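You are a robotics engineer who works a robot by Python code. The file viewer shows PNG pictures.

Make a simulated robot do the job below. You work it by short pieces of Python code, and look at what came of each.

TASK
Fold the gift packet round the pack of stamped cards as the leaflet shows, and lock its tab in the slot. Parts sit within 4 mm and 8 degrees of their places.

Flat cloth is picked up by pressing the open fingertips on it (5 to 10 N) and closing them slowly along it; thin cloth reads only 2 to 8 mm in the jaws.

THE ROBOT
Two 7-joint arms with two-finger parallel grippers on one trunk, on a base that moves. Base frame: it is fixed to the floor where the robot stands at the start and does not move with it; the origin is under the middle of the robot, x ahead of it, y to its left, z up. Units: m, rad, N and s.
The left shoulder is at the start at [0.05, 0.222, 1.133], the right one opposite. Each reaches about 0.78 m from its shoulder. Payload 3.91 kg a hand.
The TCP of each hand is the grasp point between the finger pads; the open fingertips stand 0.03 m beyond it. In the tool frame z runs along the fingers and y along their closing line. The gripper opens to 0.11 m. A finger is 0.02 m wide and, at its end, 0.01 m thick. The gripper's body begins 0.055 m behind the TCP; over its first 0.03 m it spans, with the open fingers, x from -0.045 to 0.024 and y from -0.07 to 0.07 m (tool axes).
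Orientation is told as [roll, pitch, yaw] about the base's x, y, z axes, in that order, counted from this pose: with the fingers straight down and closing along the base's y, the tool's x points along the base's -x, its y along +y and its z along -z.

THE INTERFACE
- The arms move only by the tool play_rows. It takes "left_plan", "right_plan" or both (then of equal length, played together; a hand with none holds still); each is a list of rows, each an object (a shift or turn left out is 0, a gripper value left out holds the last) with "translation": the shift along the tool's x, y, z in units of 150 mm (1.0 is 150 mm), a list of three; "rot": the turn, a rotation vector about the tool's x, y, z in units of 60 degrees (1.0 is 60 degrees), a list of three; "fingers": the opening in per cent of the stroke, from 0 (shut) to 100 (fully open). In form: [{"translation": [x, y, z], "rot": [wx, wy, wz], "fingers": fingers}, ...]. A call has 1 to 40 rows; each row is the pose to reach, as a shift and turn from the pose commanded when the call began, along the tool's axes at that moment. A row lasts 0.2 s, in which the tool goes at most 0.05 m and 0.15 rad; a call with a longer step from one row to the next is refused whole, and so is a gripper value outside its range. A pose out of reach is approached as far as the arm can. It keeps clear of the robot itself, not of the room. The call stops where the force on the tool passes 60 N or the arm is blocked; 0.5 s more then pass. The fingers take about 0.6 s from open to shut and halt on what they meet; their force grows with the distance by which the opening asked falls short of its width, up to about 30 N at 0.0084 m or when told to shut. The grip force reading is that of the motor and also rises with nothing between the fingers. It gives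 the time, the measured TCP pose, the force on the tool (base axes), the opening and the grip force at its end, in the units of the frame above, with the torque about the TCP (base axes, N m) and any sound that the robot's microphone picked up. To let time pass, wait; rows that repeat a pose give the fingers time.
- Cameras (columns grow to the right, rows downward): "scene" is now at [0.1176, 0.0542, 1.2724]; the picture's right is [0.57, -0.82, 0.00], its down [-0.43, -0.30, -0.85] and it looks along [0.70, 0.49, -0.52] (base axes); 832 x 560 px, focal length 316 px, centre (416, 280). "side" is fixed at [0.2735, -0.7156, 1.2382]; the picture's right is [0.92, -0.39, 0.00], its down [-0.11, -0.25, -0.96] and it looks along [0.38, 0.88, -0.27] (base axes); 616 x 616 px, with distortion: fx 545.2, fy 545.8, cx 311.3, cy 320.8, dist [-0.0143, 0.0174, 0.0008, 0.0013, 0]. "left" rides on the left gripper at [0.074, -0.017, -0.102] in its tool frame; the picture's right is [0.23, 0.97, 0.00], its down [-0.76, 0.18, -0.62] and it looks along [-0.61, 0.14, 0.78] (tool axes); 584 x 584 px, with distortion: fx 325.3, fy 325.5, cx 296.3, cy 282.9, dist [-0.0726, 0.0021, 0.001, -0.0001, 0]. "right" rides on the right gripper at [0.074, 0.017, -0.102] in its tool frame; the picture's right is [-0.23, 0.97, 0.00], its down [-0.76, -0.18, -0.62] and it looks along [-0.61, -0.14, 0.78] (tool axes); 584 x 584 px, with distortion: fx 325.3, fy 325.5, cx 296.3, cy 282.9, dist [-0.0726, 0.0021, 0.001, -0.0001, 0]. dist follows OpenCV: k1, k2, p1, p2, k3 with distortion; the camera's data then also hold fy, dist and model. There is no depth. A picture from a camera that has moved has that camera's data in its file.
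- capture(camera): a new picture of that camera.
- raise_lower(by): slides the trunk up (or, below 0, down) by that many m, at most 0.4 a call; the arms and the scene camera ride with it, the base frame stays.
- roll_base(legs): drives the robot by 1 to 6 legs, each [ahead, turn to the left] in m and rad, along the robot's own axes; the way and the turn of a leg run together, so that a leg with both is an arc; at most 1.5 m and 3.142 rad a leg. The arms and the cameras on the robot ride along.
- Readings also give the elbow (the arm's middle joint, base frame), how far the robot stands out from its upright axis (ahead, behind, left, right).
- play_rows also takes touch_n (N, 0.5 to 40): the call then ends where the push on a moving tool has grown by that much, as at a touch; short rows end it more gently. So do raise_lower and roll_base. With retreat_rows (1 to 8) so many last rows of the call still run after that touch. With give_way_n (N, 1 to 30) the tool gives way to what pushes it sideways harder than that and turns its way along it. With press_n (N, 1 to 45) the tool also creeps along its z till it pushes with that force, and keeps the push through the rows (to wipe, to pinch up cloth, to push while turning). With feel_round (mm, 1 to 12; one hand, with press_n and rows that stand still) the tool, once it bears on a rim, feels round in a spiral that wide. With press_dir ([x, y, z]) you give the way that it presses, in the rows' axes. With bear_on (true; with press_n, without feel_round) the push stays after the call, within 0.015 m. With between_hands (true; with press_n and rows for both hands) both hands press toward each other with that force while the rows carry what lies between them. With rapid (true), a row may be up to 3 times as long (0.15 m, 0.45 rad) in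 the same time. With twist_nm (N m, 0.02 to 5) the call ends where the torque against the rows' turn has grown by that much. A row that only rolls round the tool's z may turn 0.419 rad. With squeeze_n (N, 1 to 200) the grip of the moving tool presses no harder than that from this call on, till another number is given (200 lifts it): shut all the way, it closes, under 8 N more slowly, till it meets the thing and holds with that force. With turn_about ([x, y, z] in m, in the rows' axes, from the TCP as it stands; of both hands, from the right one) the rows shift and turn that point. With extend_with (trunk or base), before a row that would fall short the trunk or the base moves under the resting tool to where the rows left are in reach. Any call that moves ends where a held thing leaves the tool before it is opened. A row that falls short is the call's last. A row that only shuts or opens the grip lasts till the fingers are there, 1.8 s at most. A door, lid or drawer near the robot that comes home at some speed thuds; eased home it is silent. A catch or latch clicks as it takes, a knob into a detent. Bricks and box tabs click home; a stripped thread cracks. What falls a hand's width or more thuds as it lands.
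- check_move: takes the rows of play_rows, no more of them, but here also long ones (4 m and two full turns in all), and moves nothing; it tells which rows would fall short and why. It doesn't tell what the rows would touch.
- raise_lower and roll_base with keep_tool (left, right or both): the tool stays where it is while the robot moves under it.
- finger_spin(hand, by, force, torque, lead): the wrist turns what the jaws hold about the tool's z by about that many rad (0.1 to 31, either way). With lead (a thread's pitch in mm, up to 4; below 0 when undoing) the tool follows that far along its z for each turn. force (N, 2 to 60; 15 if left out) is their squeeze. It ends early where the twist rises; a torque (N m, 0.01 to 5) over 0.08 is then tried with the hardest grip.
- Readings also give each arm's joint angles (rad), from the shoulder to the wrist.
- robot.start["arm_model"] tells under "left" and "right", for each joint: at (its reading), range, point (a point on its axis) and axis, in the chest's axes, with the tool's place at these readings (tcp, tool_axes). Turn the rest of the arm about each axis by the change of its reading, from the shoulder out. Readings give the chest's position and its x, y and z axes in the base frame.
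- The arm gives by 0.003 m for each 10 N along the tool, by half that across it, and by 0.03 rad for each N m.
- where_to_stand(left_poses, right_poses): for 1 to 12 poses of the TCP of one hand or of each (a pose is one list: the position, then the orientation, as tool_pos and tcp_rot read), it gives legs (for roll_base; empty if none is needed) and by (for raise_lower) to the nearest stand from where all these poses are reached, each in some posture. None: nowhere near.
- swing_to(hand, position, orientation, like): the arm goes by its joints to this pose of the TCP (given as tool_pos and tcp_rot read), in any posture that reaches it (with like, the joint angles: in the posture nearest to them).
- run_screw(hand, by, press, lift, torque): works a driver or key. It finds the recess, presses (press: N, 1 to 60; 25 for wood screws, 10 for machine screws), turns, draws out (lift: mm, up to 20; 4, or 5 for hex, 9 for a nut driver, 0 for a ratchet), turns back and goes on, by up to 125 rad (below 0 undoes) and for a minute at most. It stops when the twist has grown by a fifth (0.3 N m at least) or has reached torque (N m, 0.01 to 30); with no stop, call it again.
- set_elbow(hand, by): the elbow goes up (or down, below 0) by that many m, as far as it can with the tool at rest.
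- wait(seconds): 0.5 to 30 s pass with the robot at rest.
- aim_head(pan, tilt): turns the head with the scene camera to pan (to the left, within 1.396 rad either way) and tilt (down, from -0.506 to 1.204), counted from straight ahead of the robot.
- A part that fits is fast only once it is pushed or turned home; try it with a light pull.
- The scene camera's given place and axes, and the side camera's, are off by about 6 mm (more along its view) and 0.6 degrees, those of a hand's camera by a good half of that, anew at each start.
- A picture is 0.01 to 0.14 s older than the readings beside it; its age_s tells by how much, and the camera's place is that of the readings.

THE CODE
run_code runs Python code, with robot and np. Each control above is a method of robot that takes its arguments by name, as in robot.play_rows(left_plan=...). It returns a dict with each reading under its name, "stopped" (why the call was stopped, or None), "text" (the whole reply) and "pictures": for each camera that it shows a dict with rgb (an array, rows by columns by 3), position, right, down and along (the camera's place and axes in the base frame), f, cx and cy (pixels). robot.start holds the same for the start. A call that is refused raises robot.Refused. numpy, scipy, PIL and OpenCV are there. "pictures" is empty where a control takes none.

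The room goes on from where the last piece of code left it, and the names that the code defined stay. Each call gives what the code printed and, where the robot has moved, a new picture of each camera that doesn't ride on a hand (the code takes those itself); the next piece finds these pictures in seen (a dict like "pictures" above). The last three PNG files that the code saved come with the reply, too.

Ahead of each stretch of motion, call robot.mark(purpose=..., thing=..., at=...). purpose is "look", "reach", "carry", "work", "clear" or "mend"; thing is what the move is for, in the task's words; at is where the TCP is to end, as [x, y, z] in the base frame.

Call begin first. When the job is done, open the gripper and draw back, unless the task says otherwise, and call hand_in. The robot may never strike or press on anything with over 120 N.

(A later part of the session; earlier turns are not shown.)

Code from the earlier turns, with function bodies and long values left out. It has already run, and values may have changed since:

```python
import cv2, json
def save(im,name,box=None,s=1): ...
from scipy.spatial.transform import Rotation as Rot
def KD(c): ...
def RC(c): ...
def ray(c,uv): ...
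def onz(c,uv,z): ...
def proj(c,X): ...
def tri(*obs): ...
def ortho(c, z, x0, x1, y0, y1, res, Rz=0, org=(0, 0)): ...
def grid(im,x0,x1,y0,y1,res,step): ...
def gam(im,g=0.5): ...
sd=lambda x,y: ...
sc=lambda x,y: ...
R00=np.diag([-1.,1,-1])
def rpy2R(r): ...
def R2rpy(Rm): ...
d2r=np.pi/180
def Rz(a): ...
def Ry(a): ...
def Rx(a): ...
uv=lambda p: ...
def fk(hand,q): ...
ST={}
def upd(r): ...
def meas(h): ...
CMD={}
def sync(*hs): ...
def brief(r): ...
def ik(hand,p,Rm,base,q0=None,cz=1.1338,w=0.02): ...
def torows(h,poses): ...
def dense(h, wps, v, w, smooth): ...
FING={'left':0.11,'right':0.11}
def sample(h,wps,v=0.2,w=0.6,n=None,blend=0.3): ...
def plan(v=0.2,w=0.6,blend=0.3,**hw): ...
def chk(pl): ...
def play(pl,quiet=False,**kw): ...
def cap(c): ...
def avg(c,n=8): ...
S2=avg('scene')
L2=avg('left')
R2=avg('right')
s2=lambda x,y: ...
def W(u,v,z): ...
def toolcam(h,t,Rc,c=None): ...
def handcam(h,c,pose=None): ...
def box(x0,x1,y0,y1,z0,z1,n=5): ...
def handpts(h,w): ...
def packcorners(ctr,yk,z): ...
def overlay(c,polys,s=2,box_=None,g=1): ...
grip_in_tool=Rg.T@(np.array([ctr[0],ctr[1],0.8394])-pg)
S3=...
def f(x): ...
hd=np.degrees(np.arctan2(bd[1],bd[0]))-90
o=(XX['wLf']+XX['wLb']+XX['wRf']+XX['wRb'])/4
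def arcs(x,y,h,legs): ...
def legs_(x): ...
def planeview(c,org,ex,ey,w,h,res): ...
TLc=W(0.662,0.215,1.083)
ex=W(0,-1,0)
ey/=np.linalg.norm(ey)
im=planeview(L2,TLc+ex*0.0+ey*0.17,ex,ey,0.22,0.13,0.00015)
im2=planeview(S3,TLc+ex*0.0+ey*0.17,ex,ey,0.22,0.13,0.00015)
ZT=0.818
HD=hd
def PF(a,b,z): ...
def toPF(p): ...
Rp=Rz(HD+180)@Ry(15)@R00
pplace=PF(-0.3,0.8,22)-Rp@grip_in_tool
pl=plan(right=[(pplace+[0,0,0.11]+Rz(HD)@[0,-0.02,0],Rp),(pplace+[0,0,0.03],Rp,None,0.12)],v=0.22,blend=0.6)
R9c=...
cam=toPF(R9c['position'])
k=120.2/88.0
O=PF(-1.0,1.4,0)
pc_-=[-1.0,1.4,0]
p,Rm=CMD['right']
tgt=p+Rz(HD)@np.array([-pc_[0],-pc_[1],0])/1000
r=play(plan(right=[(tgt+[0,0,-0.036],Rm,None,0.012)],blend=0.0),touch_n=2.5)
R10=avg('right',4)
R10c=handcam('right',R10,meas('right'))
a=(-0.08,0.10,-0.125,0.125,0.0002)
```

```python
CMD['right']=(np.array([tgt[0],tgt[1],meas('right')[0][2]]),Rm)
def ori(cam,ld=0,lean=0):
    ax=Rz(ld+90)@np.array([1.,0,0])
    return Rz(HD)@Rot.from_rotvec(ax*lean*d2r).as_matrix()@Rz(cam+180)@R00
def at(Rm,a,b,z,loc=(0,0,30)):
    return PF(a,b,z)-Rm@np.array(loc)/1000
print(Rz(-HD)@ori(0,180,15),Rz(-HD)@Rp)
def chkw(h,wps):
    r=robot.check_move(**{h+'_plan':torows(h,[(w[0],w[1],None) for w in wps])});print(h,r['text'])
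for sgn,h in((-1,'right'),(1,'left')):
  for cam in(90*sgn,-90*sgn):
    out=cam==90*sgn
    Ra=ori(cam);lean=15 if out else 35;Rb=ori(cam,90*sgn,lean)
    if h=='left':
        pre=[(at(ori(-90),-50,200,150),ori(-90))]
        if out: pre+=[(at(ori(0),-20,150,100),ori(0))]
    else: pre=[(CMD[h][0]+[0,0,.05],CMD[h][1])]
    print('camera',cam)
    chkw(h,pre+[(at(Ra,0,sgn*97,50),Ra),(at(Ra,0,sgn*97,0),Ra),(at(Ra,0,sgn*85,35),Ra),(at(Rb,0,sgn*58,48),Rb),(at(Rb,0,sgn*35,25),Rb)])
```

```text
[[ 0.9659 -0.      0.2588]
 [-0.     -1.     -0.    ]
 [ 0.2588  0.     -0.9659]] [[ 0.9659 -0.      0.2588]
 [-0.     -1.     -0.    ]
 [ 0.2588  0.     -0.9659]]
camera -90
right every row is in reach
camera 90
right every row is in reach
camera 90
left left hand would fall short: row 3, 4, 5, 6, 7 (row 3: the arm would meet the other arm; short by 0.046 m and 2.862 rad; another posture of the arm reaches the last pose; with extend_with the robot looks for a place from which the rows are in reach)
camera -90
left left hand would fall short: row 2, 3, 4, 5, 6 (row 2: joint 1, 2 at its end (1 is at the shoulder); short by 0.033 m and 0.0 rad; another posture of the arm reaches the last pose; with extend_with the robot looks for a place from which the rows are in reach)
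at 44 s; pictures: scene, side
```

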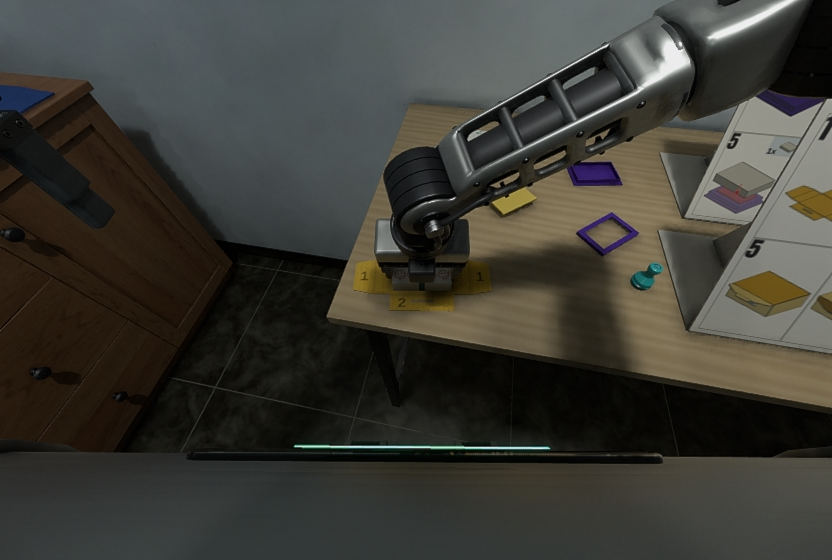

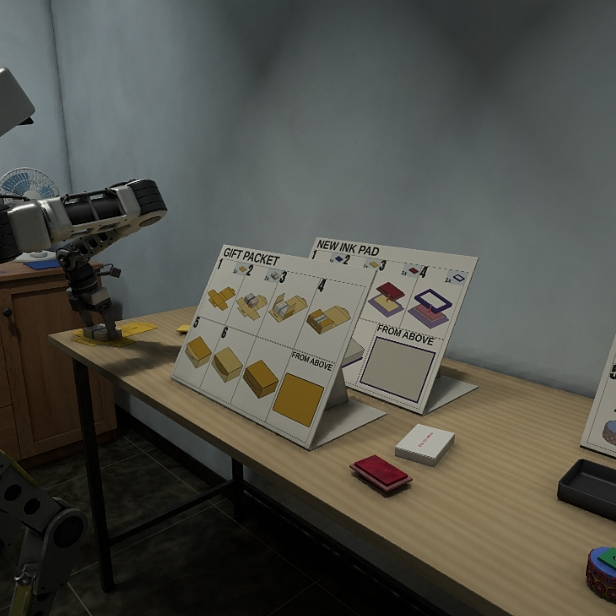

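```python
O=PF(0.3,0,0)
RaR=ori(-90);RaL=ori(90)
p,Rm=CMD['right']
robot.mark(purpose='clear',thing='pack of stamped cards',at=[float(x) for x in p+[0,0,0.03]])
FING['right']=0.0875
r=play({'right':[(p,Rm,0.103)]},quiet=True)
wps=[(p+[0,0,0.032],Rm,None,0.1),(at(ori(-50,180,6),0,-60,45),ori(-50,180,6),0.09),(at(RaR,0,-103.5,25),RaR,0.074)]
pl=plan(right=wps,v=0.15,w=0.65,blend=0.4);r=chk(pl)
robot.mark(purpose='reach',thing='right side flap of the gift packet',at=[float(x) for x in wps[-1][0]])
if 'every row' in r['text']: r=play(pl)
base=ST['robot x, y, heading']
pL=at(RaL,0,125,70)
qs=np.array(ST['left_joint angles'])
for q0 in([1.7,.9,-2.0,1.9,1.5,-1.2,0],[1.7,.9,2.0,1.9,1.5,-1.2,0],[1.7,.9,-2.0,1.9,-1.5,1.2,2.8],[1.2,1.2,-1.2,1.9,1.5,-1.2,0]):
    q,e,er,pts=ik('left',pL,RaL,base,q0);print(q.round(2),round(e,4),round(er,3),'elbow',toPF(pts[3]).round())
    if e<1e-3:
        path=[fk('left',qs+(q-qs)*t) for t in np.linspace(0,1,7)]
        print(np.array([toPF(Rz(base[2]/d2r)@(x[0]+x[1][:,2]*.03)+[base[0],base[1],1.1338]) for x in path]).round().tolist())
R11=avg('right',3);save(R11['rgb'],'a.png',None,2)
```

```text
n 16 every row is in reach
t 47.9 stopped None
left [0.0552, 0.9693, 1.0797] [ 0.  -0.2 31.6] F [-0.4, -1.3, 0.6] w 0.1099 g 0.1 q [0.157, 2.056, 0.162, 2.253, -0.995, 1.508, -2.473]
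right [0.3562, 0.6583, 0.8721] [  0.2  -0.1 120.7] F [0.0, 0.3, -0.1] w 0.0743 g 0.0 q [1.709, 0.569, -1.976, 1.962, -1.585, 1.22, 2.955]
["right joints allow a turn about the tool's z of: [0.0, -5.934]", 'robot x, y, heading: [-0.0262, 0.548, 0.546]', 'chest position: [-0.0224, 0.5488, 1.1333]']
[ 1.77  0.65 -1.9   2.    1.64 -1.32 -0.26] 0.0 0.0 elbow [-91. 390. 359.]
[[-100.0, 321.0, 232.0], [-57.0, 208.0, 273.0], [20.0, 179.0, 362.0], [112.0, 182.0, 367.0], [161.0, 130.0, 270.0], [109.0, 77.0, 140.0], [-0.0, 125.0, 70.0]]
[ 2.14 -0.37  2.54  1.76  1.17  1.26  0.59] 0.0982 0.431 elbow [-88. 127. 453.]
[ 1.8   0.65 -1.93  2.   -1.49  1.3   2.88] 0.0 0.0 elbow [-91. 388. 366.]
[[-100.0, 321.0, 232.0], [-84.0, 326.0, 198.0], [-61.0, 293.0, 161.0], [-39.0, 233.0, 131.0], [-26.0, 168.0, 109.0], [-19.0, 125.0, 88.0], [0.0, 125.0, 70.0]]
[ 1.38  0.68 -1.44  2.    1.44 -1.64 -0.27] 0.0 0.0 elbow [-96. 397. 273.]
[[-100.0, 321.0, 232.0], [-45.0, 206.0, 277.0], [41.0, 191.0, 370.0], [135.0, 226.0, 369.0], [184.0, 201.0, 259.0], [127.0, 131.0, 130.0], [-0.0, 125.0, 70.0]]
at 48 s; pictures: scene, side, a.png
```

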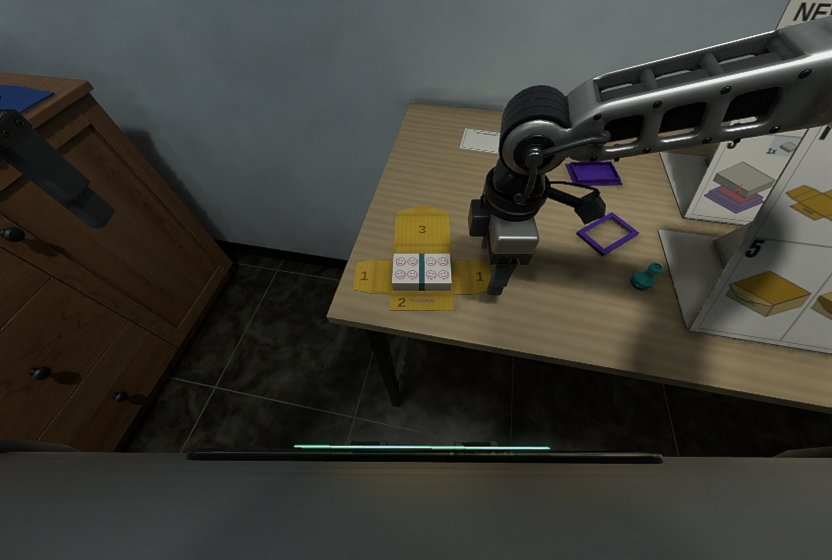

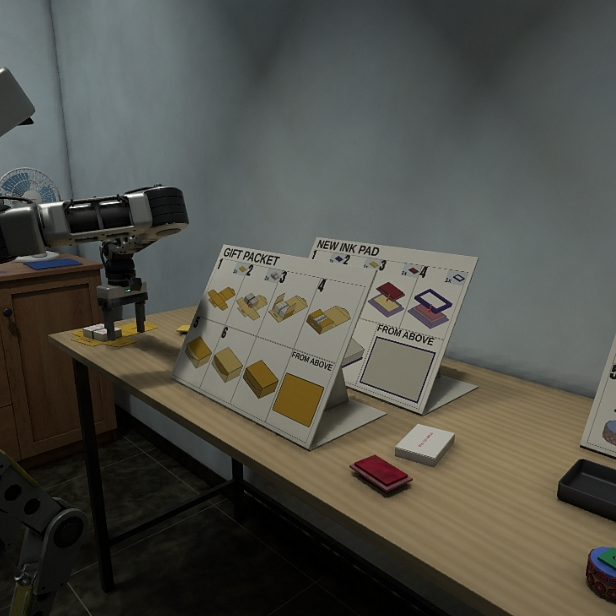

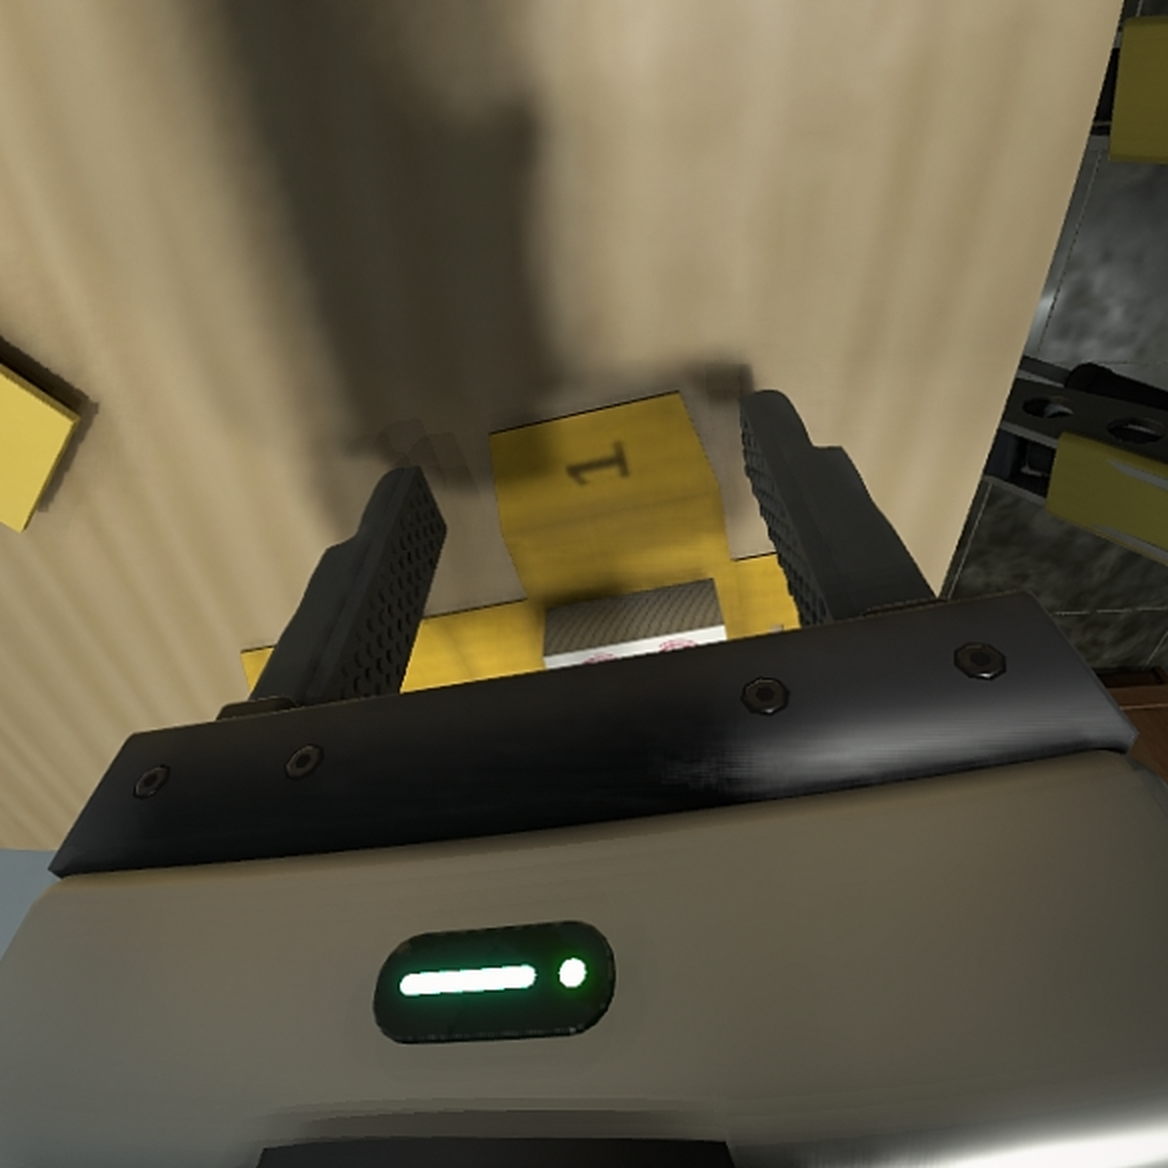

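```python
pL=at(RaL,0,112,65)
robot.mark(purpose='reach',thing='left side flap of the gift packet',at=[float(x) for x in at(RaL,0,103.5,0)])
try:
    r=upd(robot.swing_to(hand='left',position=[float(x) for x in pL],orientation=[float(x) for x in R2rpy(RaL)],like=[1.8,0.65,-1.95,2.0,-1.5,1.3,2.88]));brief(r)
    CMD['left']=(pL,RaL)
    print(toPF(meas('left')[0]),toPF(pL))
    L5=avg('left',3);R11=avg('right',3)
    a=(-0.08,0.08,-0.135,0.135,0.0002)
    save(np.vstack([grid(ortho(handcam(h,c),0.819,*a,HD*d2r,O[:2]),*a,0.02) for h,c in(('left',L5),('right',R11))]),'b.png')
except robot.Refused as e: print(e)
```

```text
t 54.5 stopped None
left [0.2459, 0.8416, 0.9135] [ -0.3   0.  -59.3] F [0.8, 0.0, -0.1] w 0.1099 g 0.0 q [1.761, 0.611, -1.902, 1.991, -1.513, 1.307, 2.908]
right [0.3562, 0.6584, 0.8719] [  0.3   0.1 120.7] F [0.3, 1.3, 0.7] w 0.0743 g 0.1 q [1.721, 0.562, -1.997, 1.96, -1.578, 1.203, 2.955]
['robot x, y, heading: [-0.0262, 0.548, 0.546]', 'chest position: [-0.0228, 0.5489, 1.1349]']
[  0.7946 111.9787  95.5   ] [ -0. 112.  95.]
at 54 s; pictures: scene, side, b.png
```

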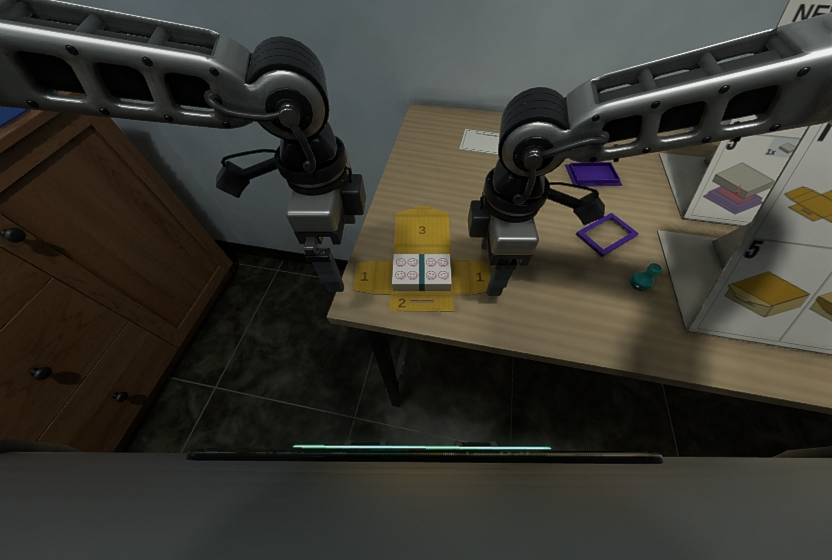

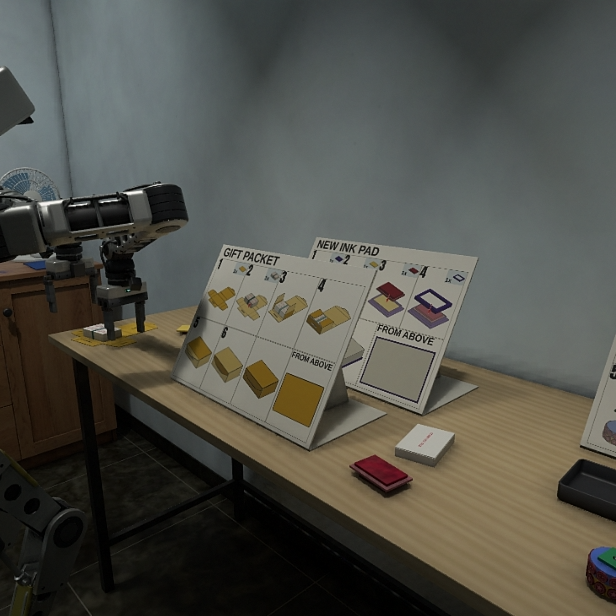

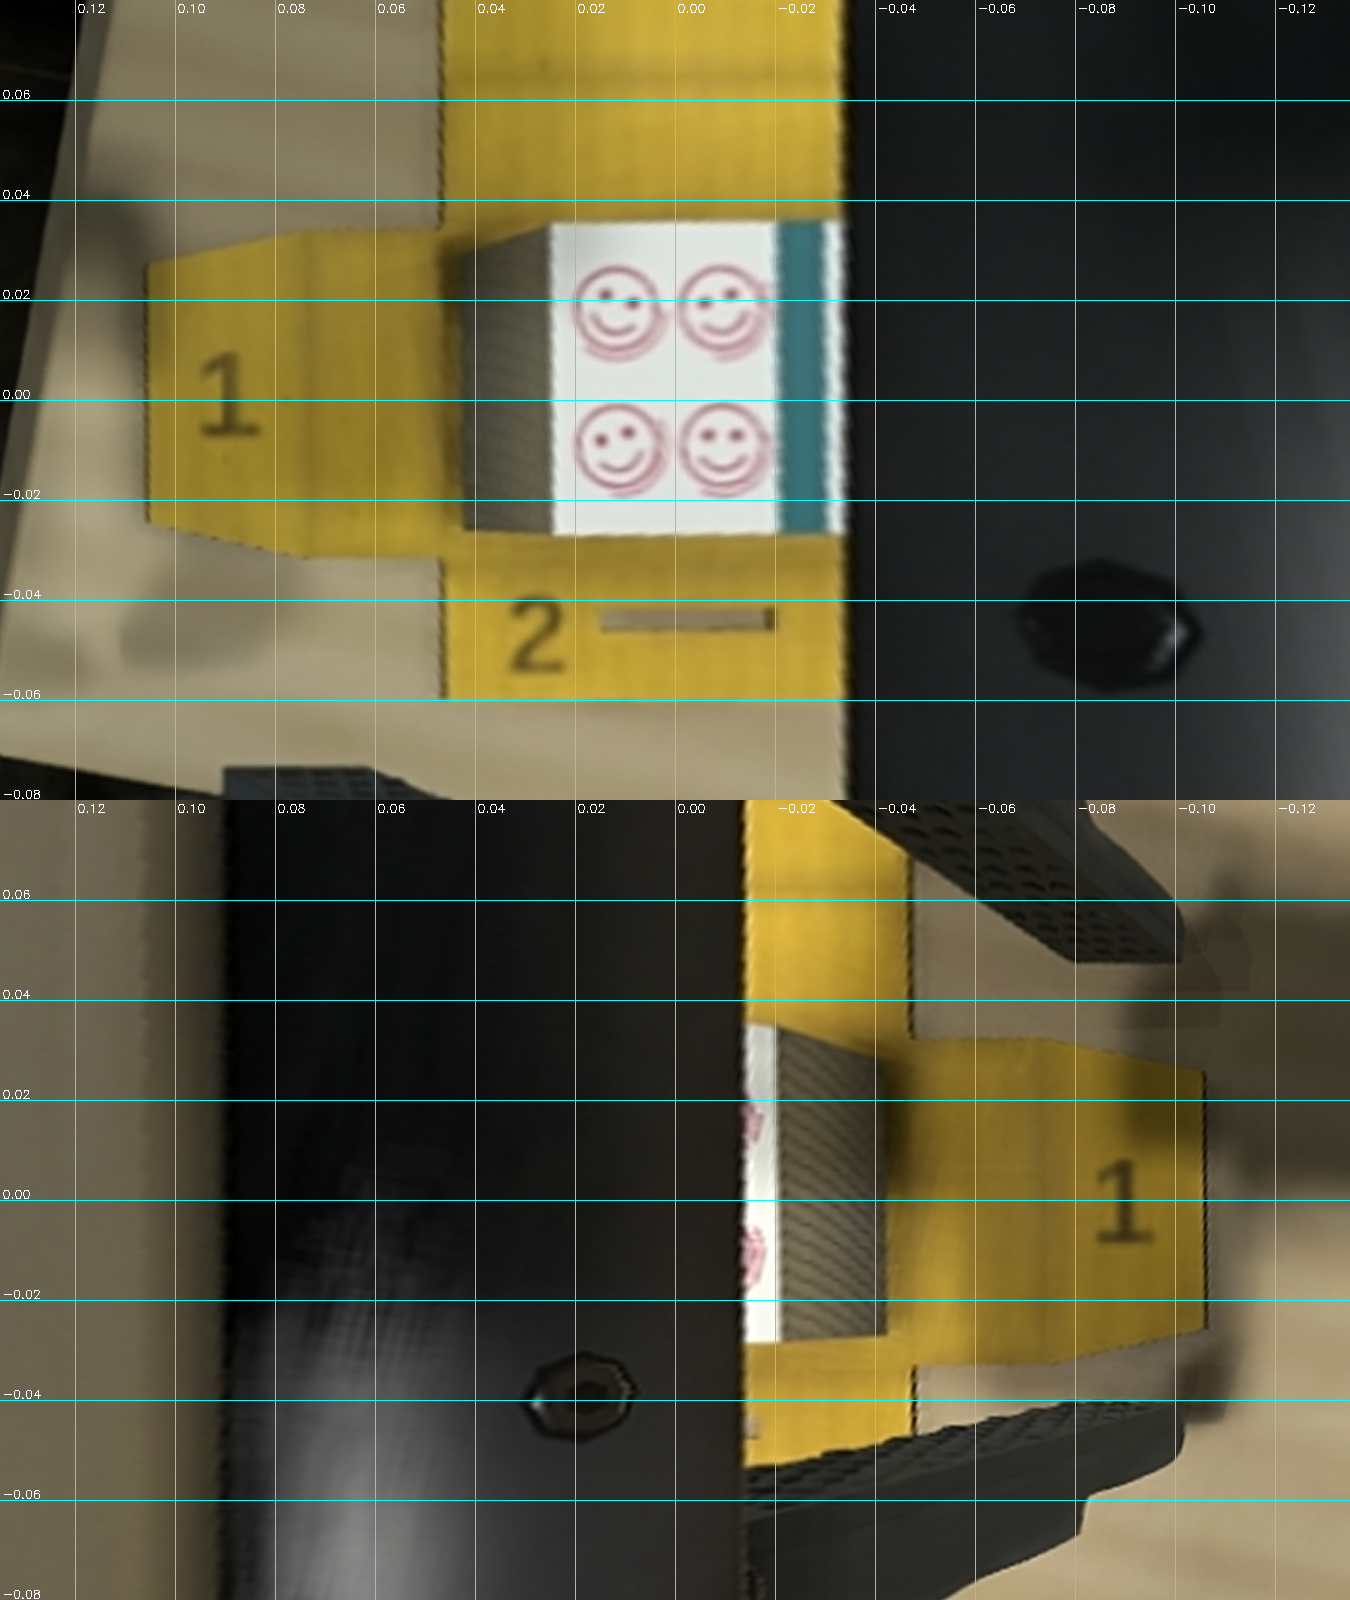

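```python
OFF={'left':np.array([1.3,-0.8,0.]),'right':np.array([-0.2,0.4,0.])}
def ath(h,Rm,a,b,z,loc=(0,0,30)): return at(Rm,*(np.array([a,b,z])+OFF[h]),loc)
pl=plan(left=[(ath('left',RaL,0,103.5,25),RaL,0.074),(ath('left',RaL,0,103.5,4),RaL,None,0.06)],right=[(ath('right',RaR,0,-103.5,4),RaR,None,0.06)],v=0.12,blend=0.3)
r=play(pl,quiet=True)
print(toPF(meas('left')[0]),toPF(meas('right')[0]))
pre={h:CMD[h] for h in CMD}
r=play({h:[(CMD[h][0],CMD[h][1],FING[h])]*7 for h in CMD},press_n=2)
print(r['text'])
print(toPF(meas('left')[0]),toPF(meas('right')[0]))
L6=avg('left',3);R12=avg('right',3)
save(np.hstack([gam(L6['rgb'][130:350,150:440],.7),gam(R12['rgb'][130:350,150:440],.7)]),'a.png',None,3.2)
```

```text
[  0.9829 103.5749  34.7   ] [   1.1895 -102.756    34.1   ]
t 57.5 stopped None
left [0.2518, 0.8344, 0.8502] [  0.1   0.  -59.1] F [-0.6, 0.6, 1.9] w 0.0745 g 0.2 q [1.628, 0.55, -1.965, 1.93, -1.655, 1.213, 2.946]
right [0.3575, 0.6576, 0.8506] [  0.1   0.1 120.7] F [0.8, -0.5, 2.8] w 0.0742 g 0.0 q [1.674, 0.545, -2.021, 1.939, -1.632, 1.169, 2.969]
["left joints allow a turn about the tool's z of: [5.934, 0.0]", "right joints allow a turn about the tool's z of: [0.0, -5.934]", 'robot x, y, heading: [-0.0262, 0.548, 0.546]', 'chest position: [-0.0231, 0.5487, 1.1349]']
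clock: 57.5
left_tool_pos: [0.2518, 0.8344, 0.8502]
left_tcp_rot: [0.001, 0.0, -1.031]
left_contact_force: [-0.6, 0.6, 1.9]
left_mean force: [-0.52, 0.08, 0.75]
left_moment: [0.07, -0.09, 0.01]
left_gripper_width: 0.0745
left_gripper_force: 0.2
left_joint angles: [1.628, 0.55, -1.965, 1.93, -1.655, 1.213, 2.946]
left_elbow: [0.0553, 1.0199, 1.1429]
right_tool_pos: [0.3575, 0.6576, 0.8506]
right_tcp_rot: [0.001, 0.001, 2.107]
right_contact_force: [0.8, -0.5, 2.8]
right_mean force: [-0.12, 0.0, 1.41]
right_moment: [-0.02, -0.07, -0.01]
right_gripper_width: 0.0742
right_gripper_force: 0.0
right_joint angles: [1.674, 0.545, -2.021, 1.939, -1.632, 1.169, 2.969]
right_elbow: [0.4335, 0.4049, 1.1574]
left joints allow a turn about the tool's z of: [5.934, 0.0]
right joints allow a turn about the tool's z of: [0.0, -5.934]
trunk travel left (down, up): [-0.376, 0.107]
robot x, y, heading: [-0.0262, 0.548, 0.546]
stands out: [0.439, 0.293, 0.429, 0.429]
chest position: [-0.0231, 0.5487, 1.1349]
chest axes: [[0.8536, 0.5209, 0.0004], [-0.5209, 0.8536, 0.0], [-0.0003, -0.0002, 1.0]]
head pan, tilt: [0.0, 1.0]
[  2.1303 102.7664  32.2   ] [   1.3772 -103.2194   32.6   ]
at 58 s; pictures: scene, side, a.png
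```

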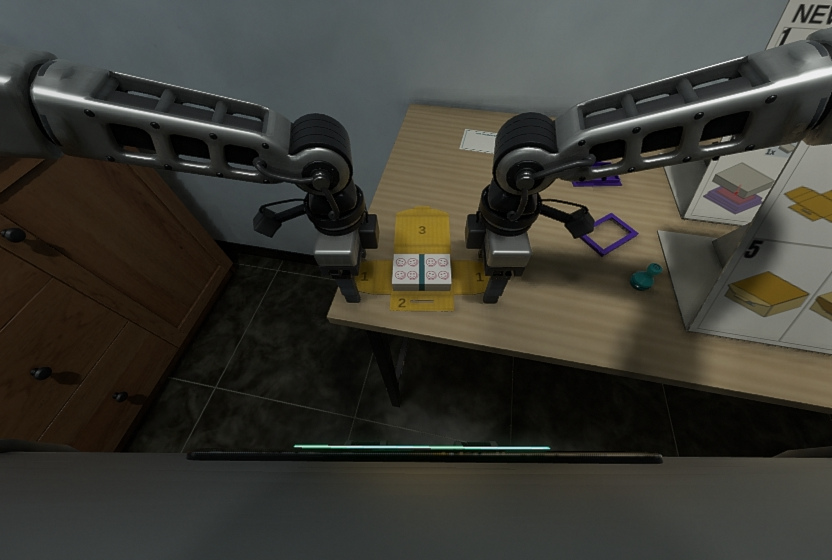

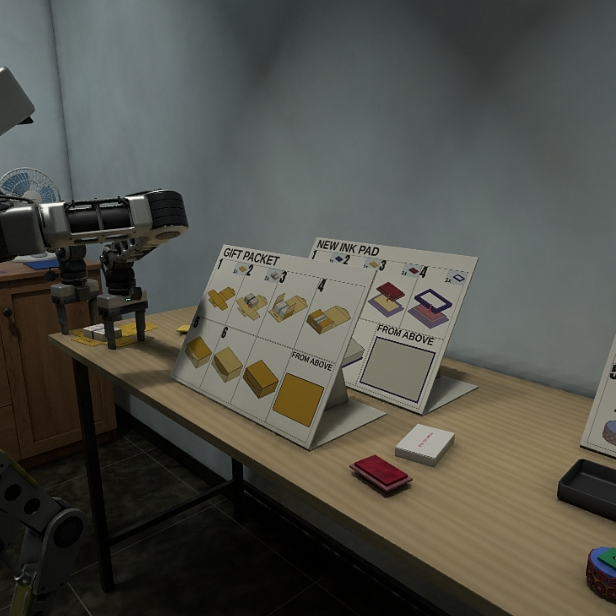

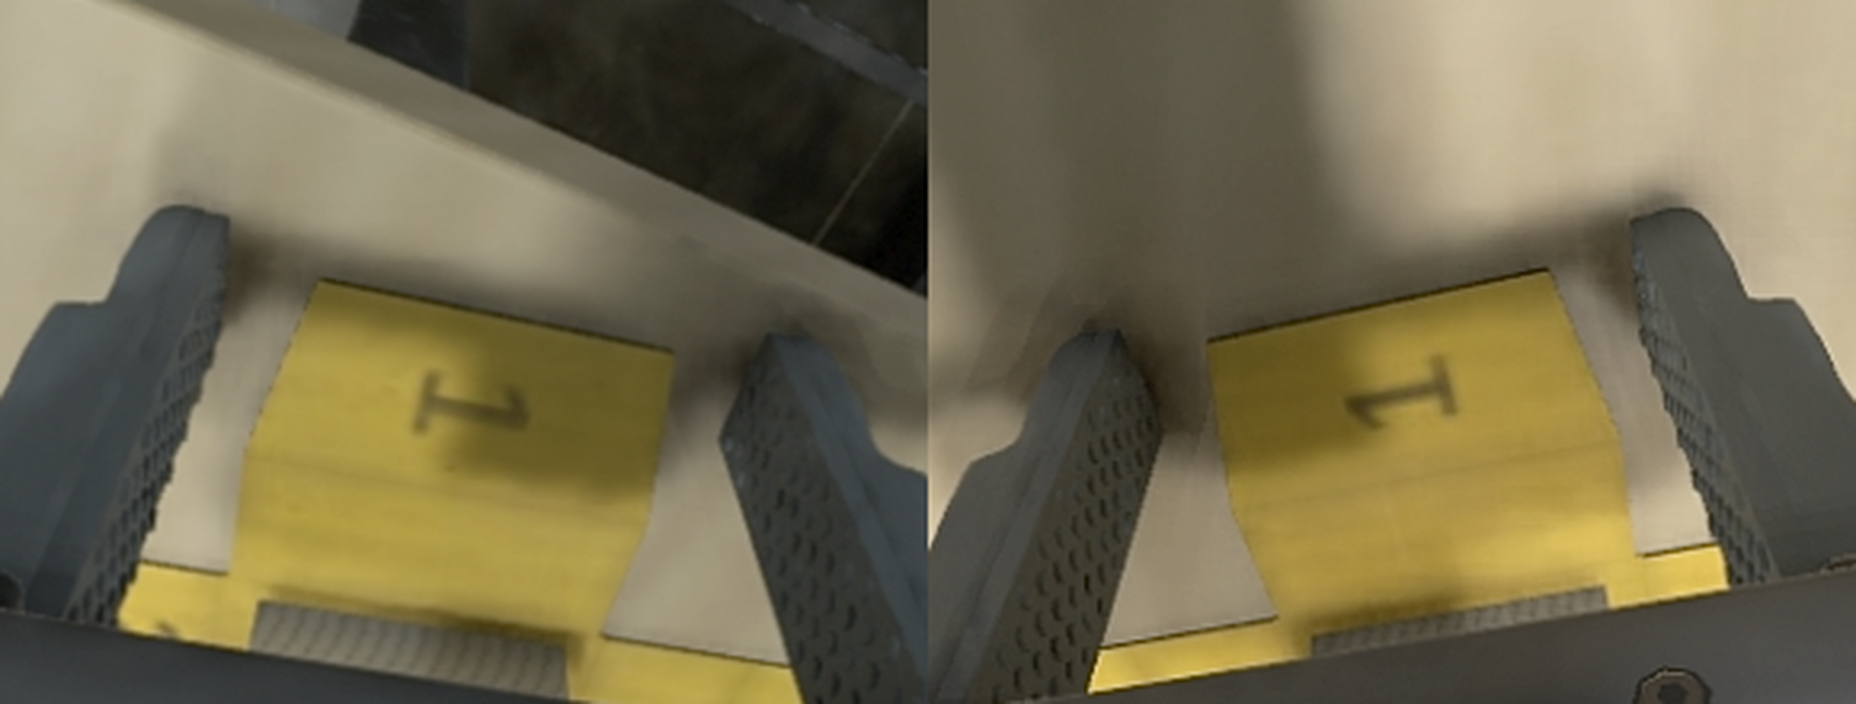

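```python
for h in CMD:
    CMD[h]=(np.array([pre[h][0][0],pre[h][0][1],meas(h)[0][2]]),pre[h][1])
def fm(r):
    for h in('left','right'):
        F=Rz(-HD)@np.array(r.get(h+'_mean force',r[h+'_contact_force']));M=Rz(-HD)@np.array(r[h+'_moment'])
        print(h,'tip',toPF(meas(h)[0]+meas(h)[1][:,2]*.03).round(1),'F',F.round(2),'M',M.round(3),'w',r[h+'_gripper_width'],'g',r[h+'_gripper_force'],'q7',r[h+'_joint angles'][6])
    known=('clock','left','right','trunk travel','stands out','chest','head pan','robot x')
    print('t',r['clock'],[l for l in r['text'].split('\n') if not l.startswith(known)])
robot.mark(purpose='work',thing='side flaps of the gift packet',at=[float(x) for x in CMD['right'][0]])
ws=[0.069,0.064,0.060,0.056,0.052,0.052,0.052]
r=play({h:[(CMD[h][0],CMD[h][1],w) for w in ws] for h in CMD},quiet=True,squeeze_n=4);fm(r)
def pair(name='a.png',box_=(150,130,440,350),s=3.2):
    global Lc,Rc
    Lc=avg('left',3);Rc=avg('right',3);x0,y0,x1,y1=box_
    save(np.hstack([gam(Lc['rgb'][y0:y1,x0:x1],.7),gam(Rc['rgb'][y0:y1,x0:x1],.7)]),name,None,s)
pair()
```

```text
left tip [  0.2 104.2   2.5] F [0.12 1.28 2.95] M [ 0.029  0.029 -0.03 ] w 0.0552 g 3.5 q7 2.951
right tip [   1.4 -103.6    2.6] F [ 0.3  -0.94  3.02] M [-0.021  0.024 -0.01 ] w 0.0577 g 5.4 q7 2.969
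t 60.1 []
at 60 s; pictures: scene, side, a.png
```

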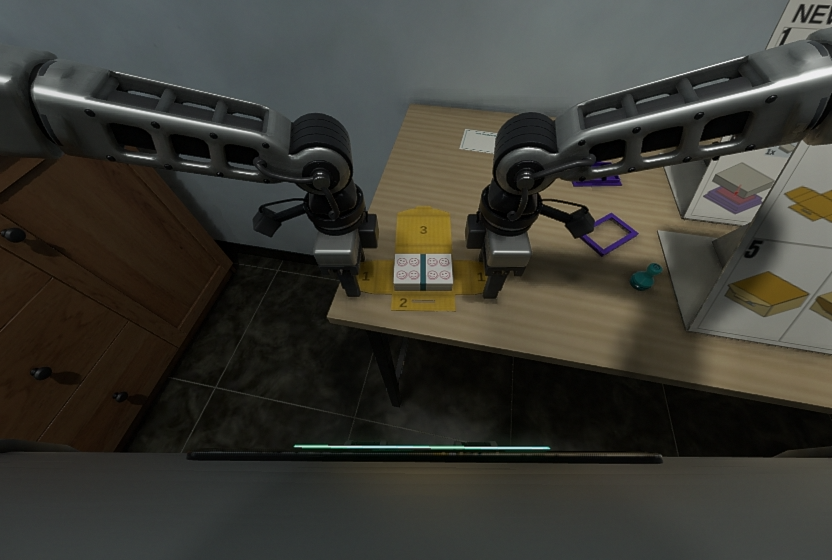

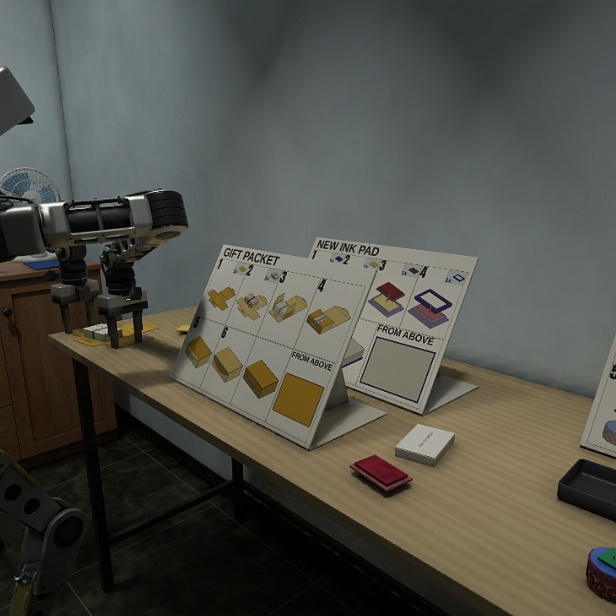

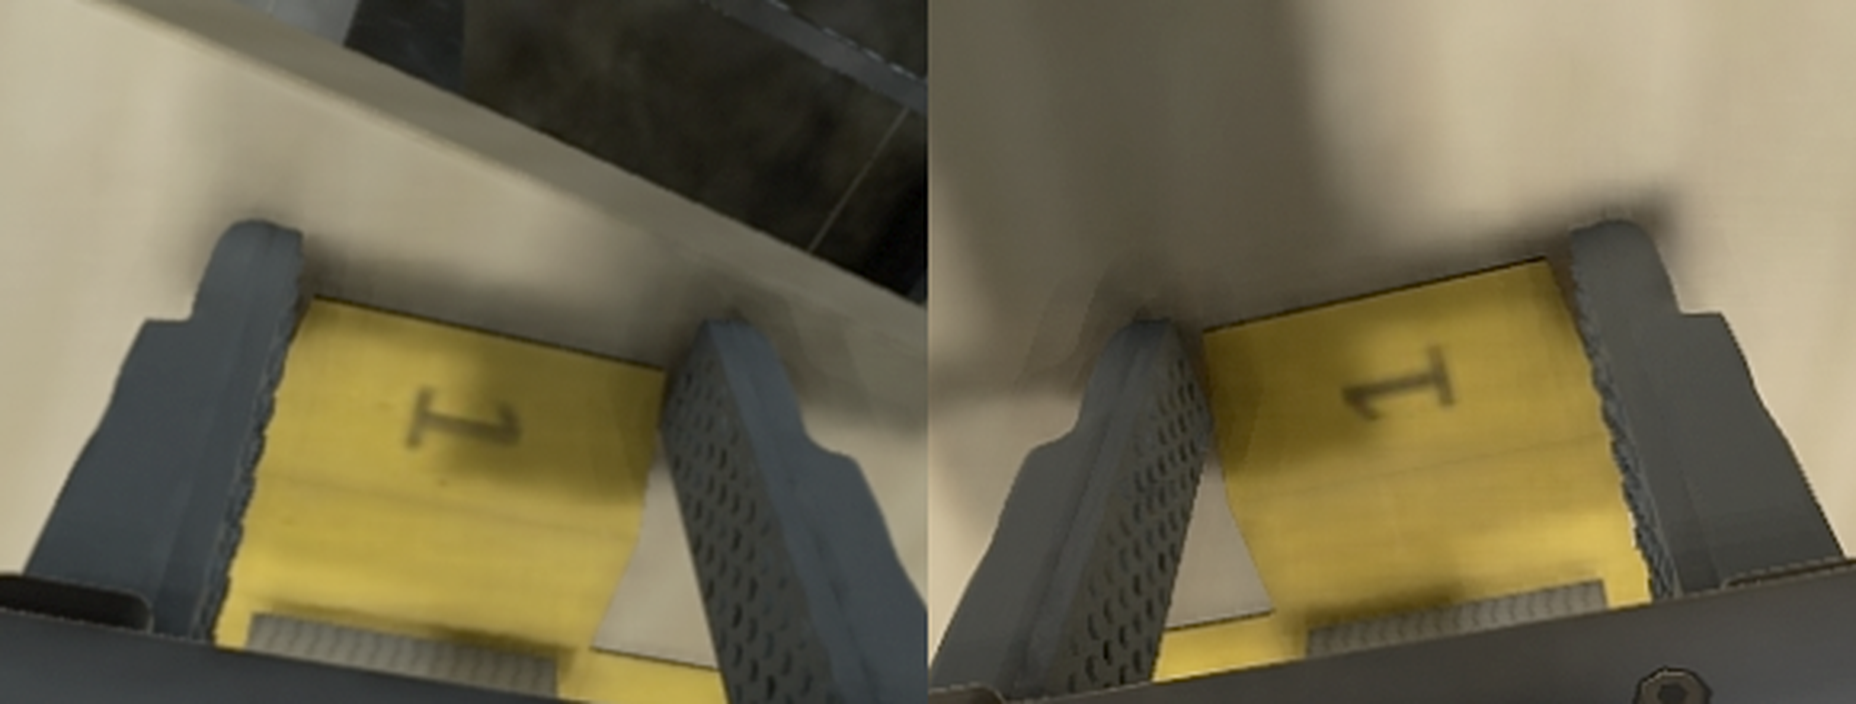

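```python
P0={h:CMD[h][0].copy() for h in CMD}
RAD={'left':48.7,'right':43.3};SG={'left':1,'right':-1};RA={'left':RaL,'right':RaR}
def wingpose(h,th,fl=0,lean=0,lift=1.0):
    # th wall angle, fl flap angle relative to the wall; pivot at the pad's inner bottom corner
    s_=RAD[h]-27.5;rr=27.5*np.cos(th*d2r)+s_*np.cos((th+fl)*d2r);zz=27.5*np.sin(th*d2r)+s_*np.sin((th+fl)*d2r)
    piv0=P0[h]+RA[h]@np.array([-0.0098,0,0.03])
    piv=piv0+Rz(HD)@np.array([0,SG[h]*(rr-RAD[h]),zz+lift*min(1,th/5)])/1000
    Rm=ori(90*SG[h],90*SG[h],lean)
    return piv-Rm@np.array([-0.0098,0,0.03]),Rm,FING[h]
r=play({h:[wingpose(h,t) for t in(1.5,4,8,13,19,25)] for h in CMD},quiet=True);fm(r)
pair()
S5=avg('scene',4);save(gam(S5['rgb'],.6),'b.png',(320,190,530,330),6)
```

```text
left tip [  0.3 100.9  18.1] F [-0.36 -0.02  0.4 ] M [-0.005 -0.009 -0.02 ] w 0.0508 g 0.1 q7 2.953
right tip [  -0.  -100.5   12.4] F [-0.89 -0.51 -0.2 ] M [ 0.026 -0.015  0.04 ] w 0.0529 g 0.0 q7 2.967
t 61.7 ['stopped in row 6 (left hand): the held thing left the tool; the commanded pose is now the measured one']
at 62 s; pictures: scene, side, a.png, b.png
```

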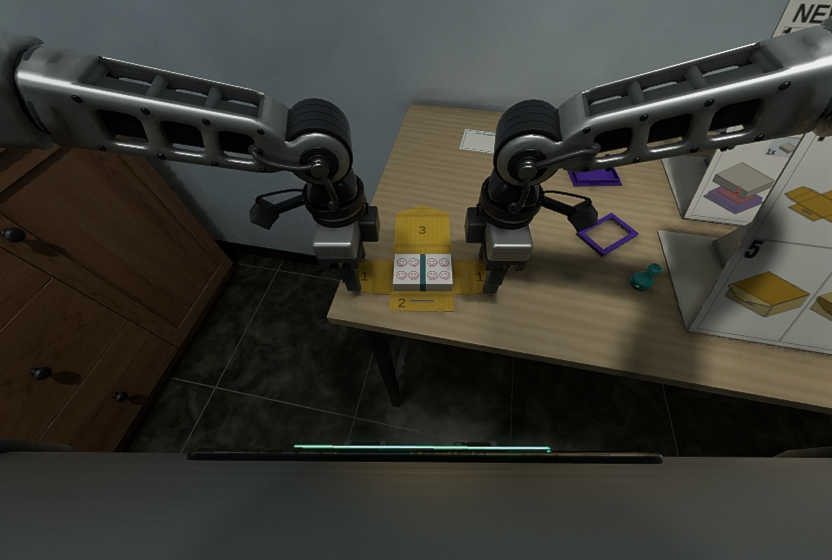

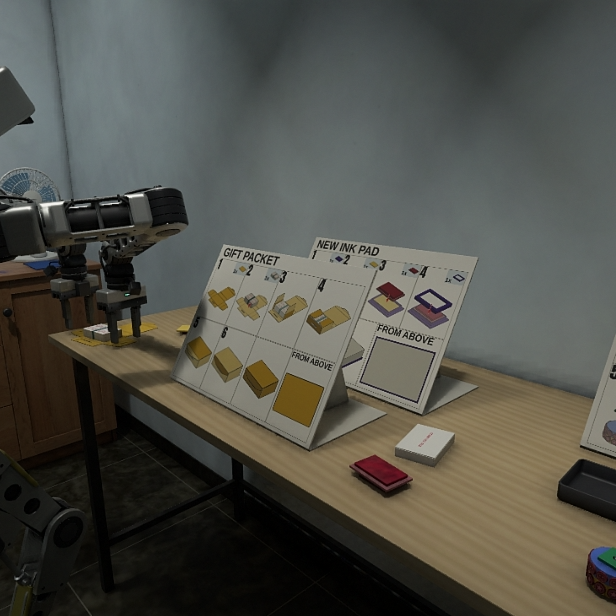

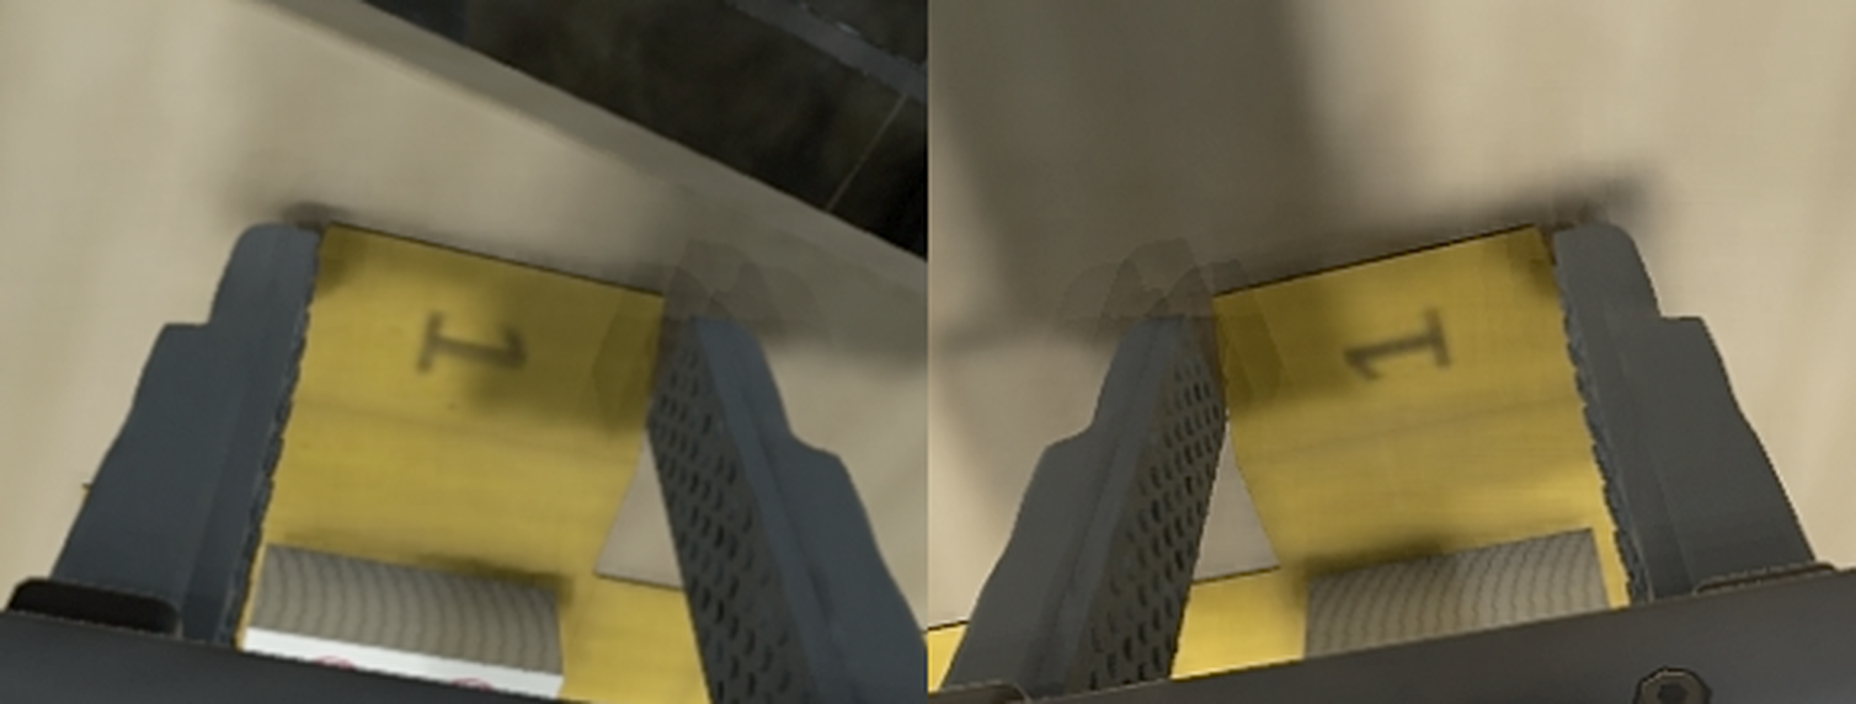

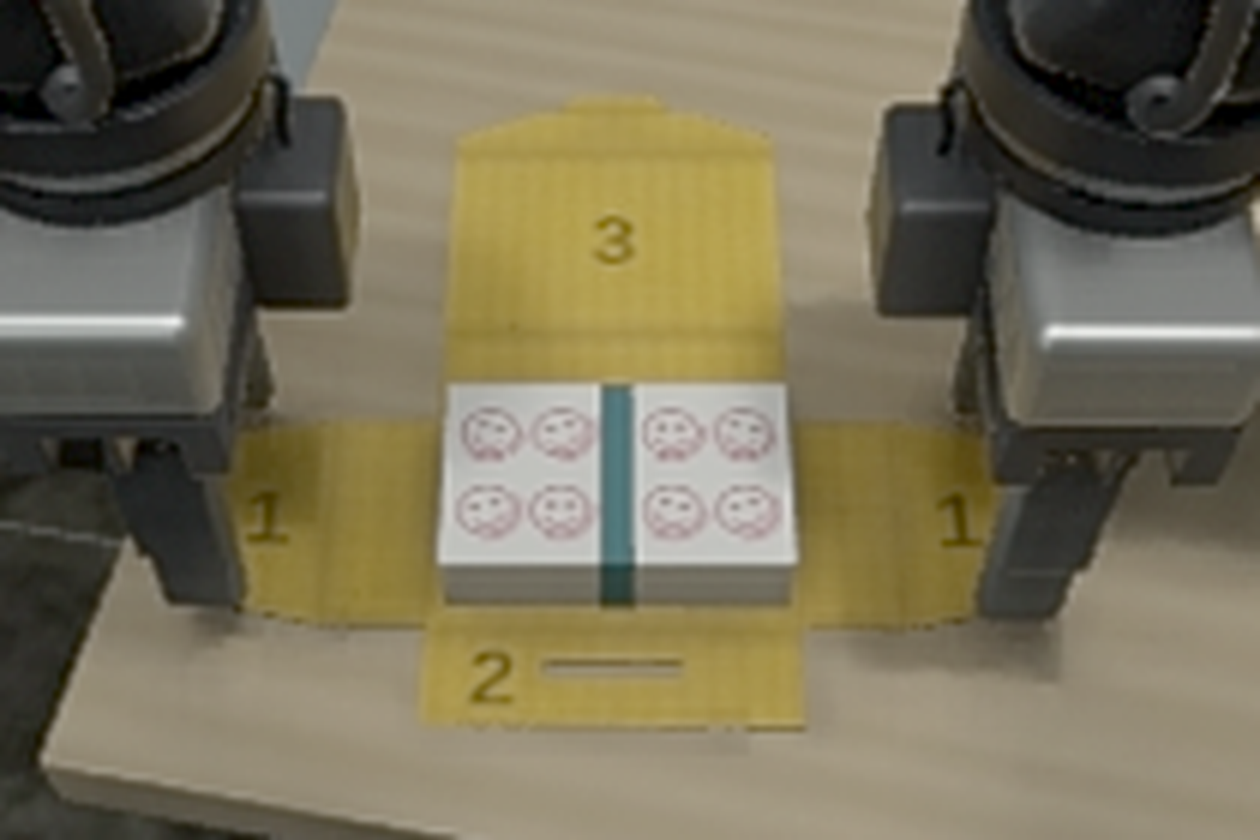

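```python
O[2]=0.820;ZT=0.820
DIM=dict(W=48.,D=34.,wd=32.7,wh=27.5,fl=31.5,tw=25.6,fh=26.8,bh=29.,ld=69.5,lp=17.5,tb=6.5)
def model(s):
    # s: pose a,b,rot and angles; returns dict of polygons in PF mm
    g=lambda k:s.get(k,0.)*d2r;d=DIM;P={};z0=0.6+s.get('z',0)
    P['base']=[(-d['D'],-d['W'],z0),(d['D'],-d['W'],z0),(d['D'],d['W'],z0),(-d['D'],d['W'],z0)]
    for n,sg in(('L',1),('R',-1)):
        t1=g('w'+n);t2=t1+g('f'+n)
        b0,b1,z1=d['W'],d['W']+d['wh']*np.cos(t1),z0+d['wh']*np.sin(t1);b2,z2=b1+d['fl']*np.cos(t2),z1+d['fl']*np.sin(t2)
        P['w'+n]=[(-d['wd'],sg*b0,z0),(-d['wd'],sg*b1,z1),(d['wd'],sg*b1,z1),(d['wd'],sg*b0,z0)]
        P['f'+n]=[(-d['wd'],sg*b1,z1),(-d['tw'],sg*b2,z2),(d['tw'],sg*b2,z2),(d['wd'],sg*b1,z1)]
    t=g('front');fp=lambda l,b:(-d['D']-l*np.cos(t),b,z0+l*np.sin(t))
    P['front']=[fp(0,-48),fp(d['fh'],-48),fp(d['fh'],48),fp(0,48)]
    P['slot']=[fp(8.3,-17.5),fp(13.3,-17.5),fp(13.3,17.5),fp(8.3,17.5)]
    a,z,t=d['D'],z0,0
    for n,L_,sh in(('back',d['bh'],[(0,48),(d['bh'],48)]),('lid',d['ld'],[(0,48),(d['ld'],48)]),('lip',d['lp'],[(0,48),(6.5,48),(d['lp'],22)]),('tab',d['tb'],[(0,15.5),(3.5,15.5),(d['tb'],11.5)])):
        t+=g(n);P[n]=[(a+l*np.cos(t),-w,z+l*np.sin(t)) for l,w in sh]+[(a+l*np.cos(t),w,z+l*np.sin(t)) for l,w in sh[::-1]]
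        a+=L_*np.cos(t);z+=L_*np.sin(t)
    Rm=Rz(s.get('rot',0));T=np.array([s.get('a',0),s.get('b',0),0])
    P={k:np.array(v)@Rm.T+T for k,v in P.items()}
    P['pack']=(np.array([(-27.5,-44,23),(27.5,-44,23),(27.5,44,23),(-27.5,44,23)])@Rz(s.get('prot',0)).T+[s.get('pa',0),s.get('pb',0),0])@Rm.T+T
    return P
def W3(P): return O+np.array(P)@Rz(HD).T/1000
def show(c,s,box_=None,sc=4,g=0.7,keys=None):
    P=model(s);return overlay(c,[W3(v) for k,v in P.items() if keys is None or k in keys],sc,box_,g)
Lc_=handcam('left',Lc,meas('left'));Rc_=handcam('right',Rc,meas('right'))
a=(-0.05,0.05,-0.125,0.125,0.0002)
save(np.vstack([grid(gam(ortho(c,0.8211,*a,HD*d2r,O[:2]),.7),*a,0.02) for c in(Lc_,Rc_)]),'b.png')
```

```text
at 62 s; pictures: b.png
```

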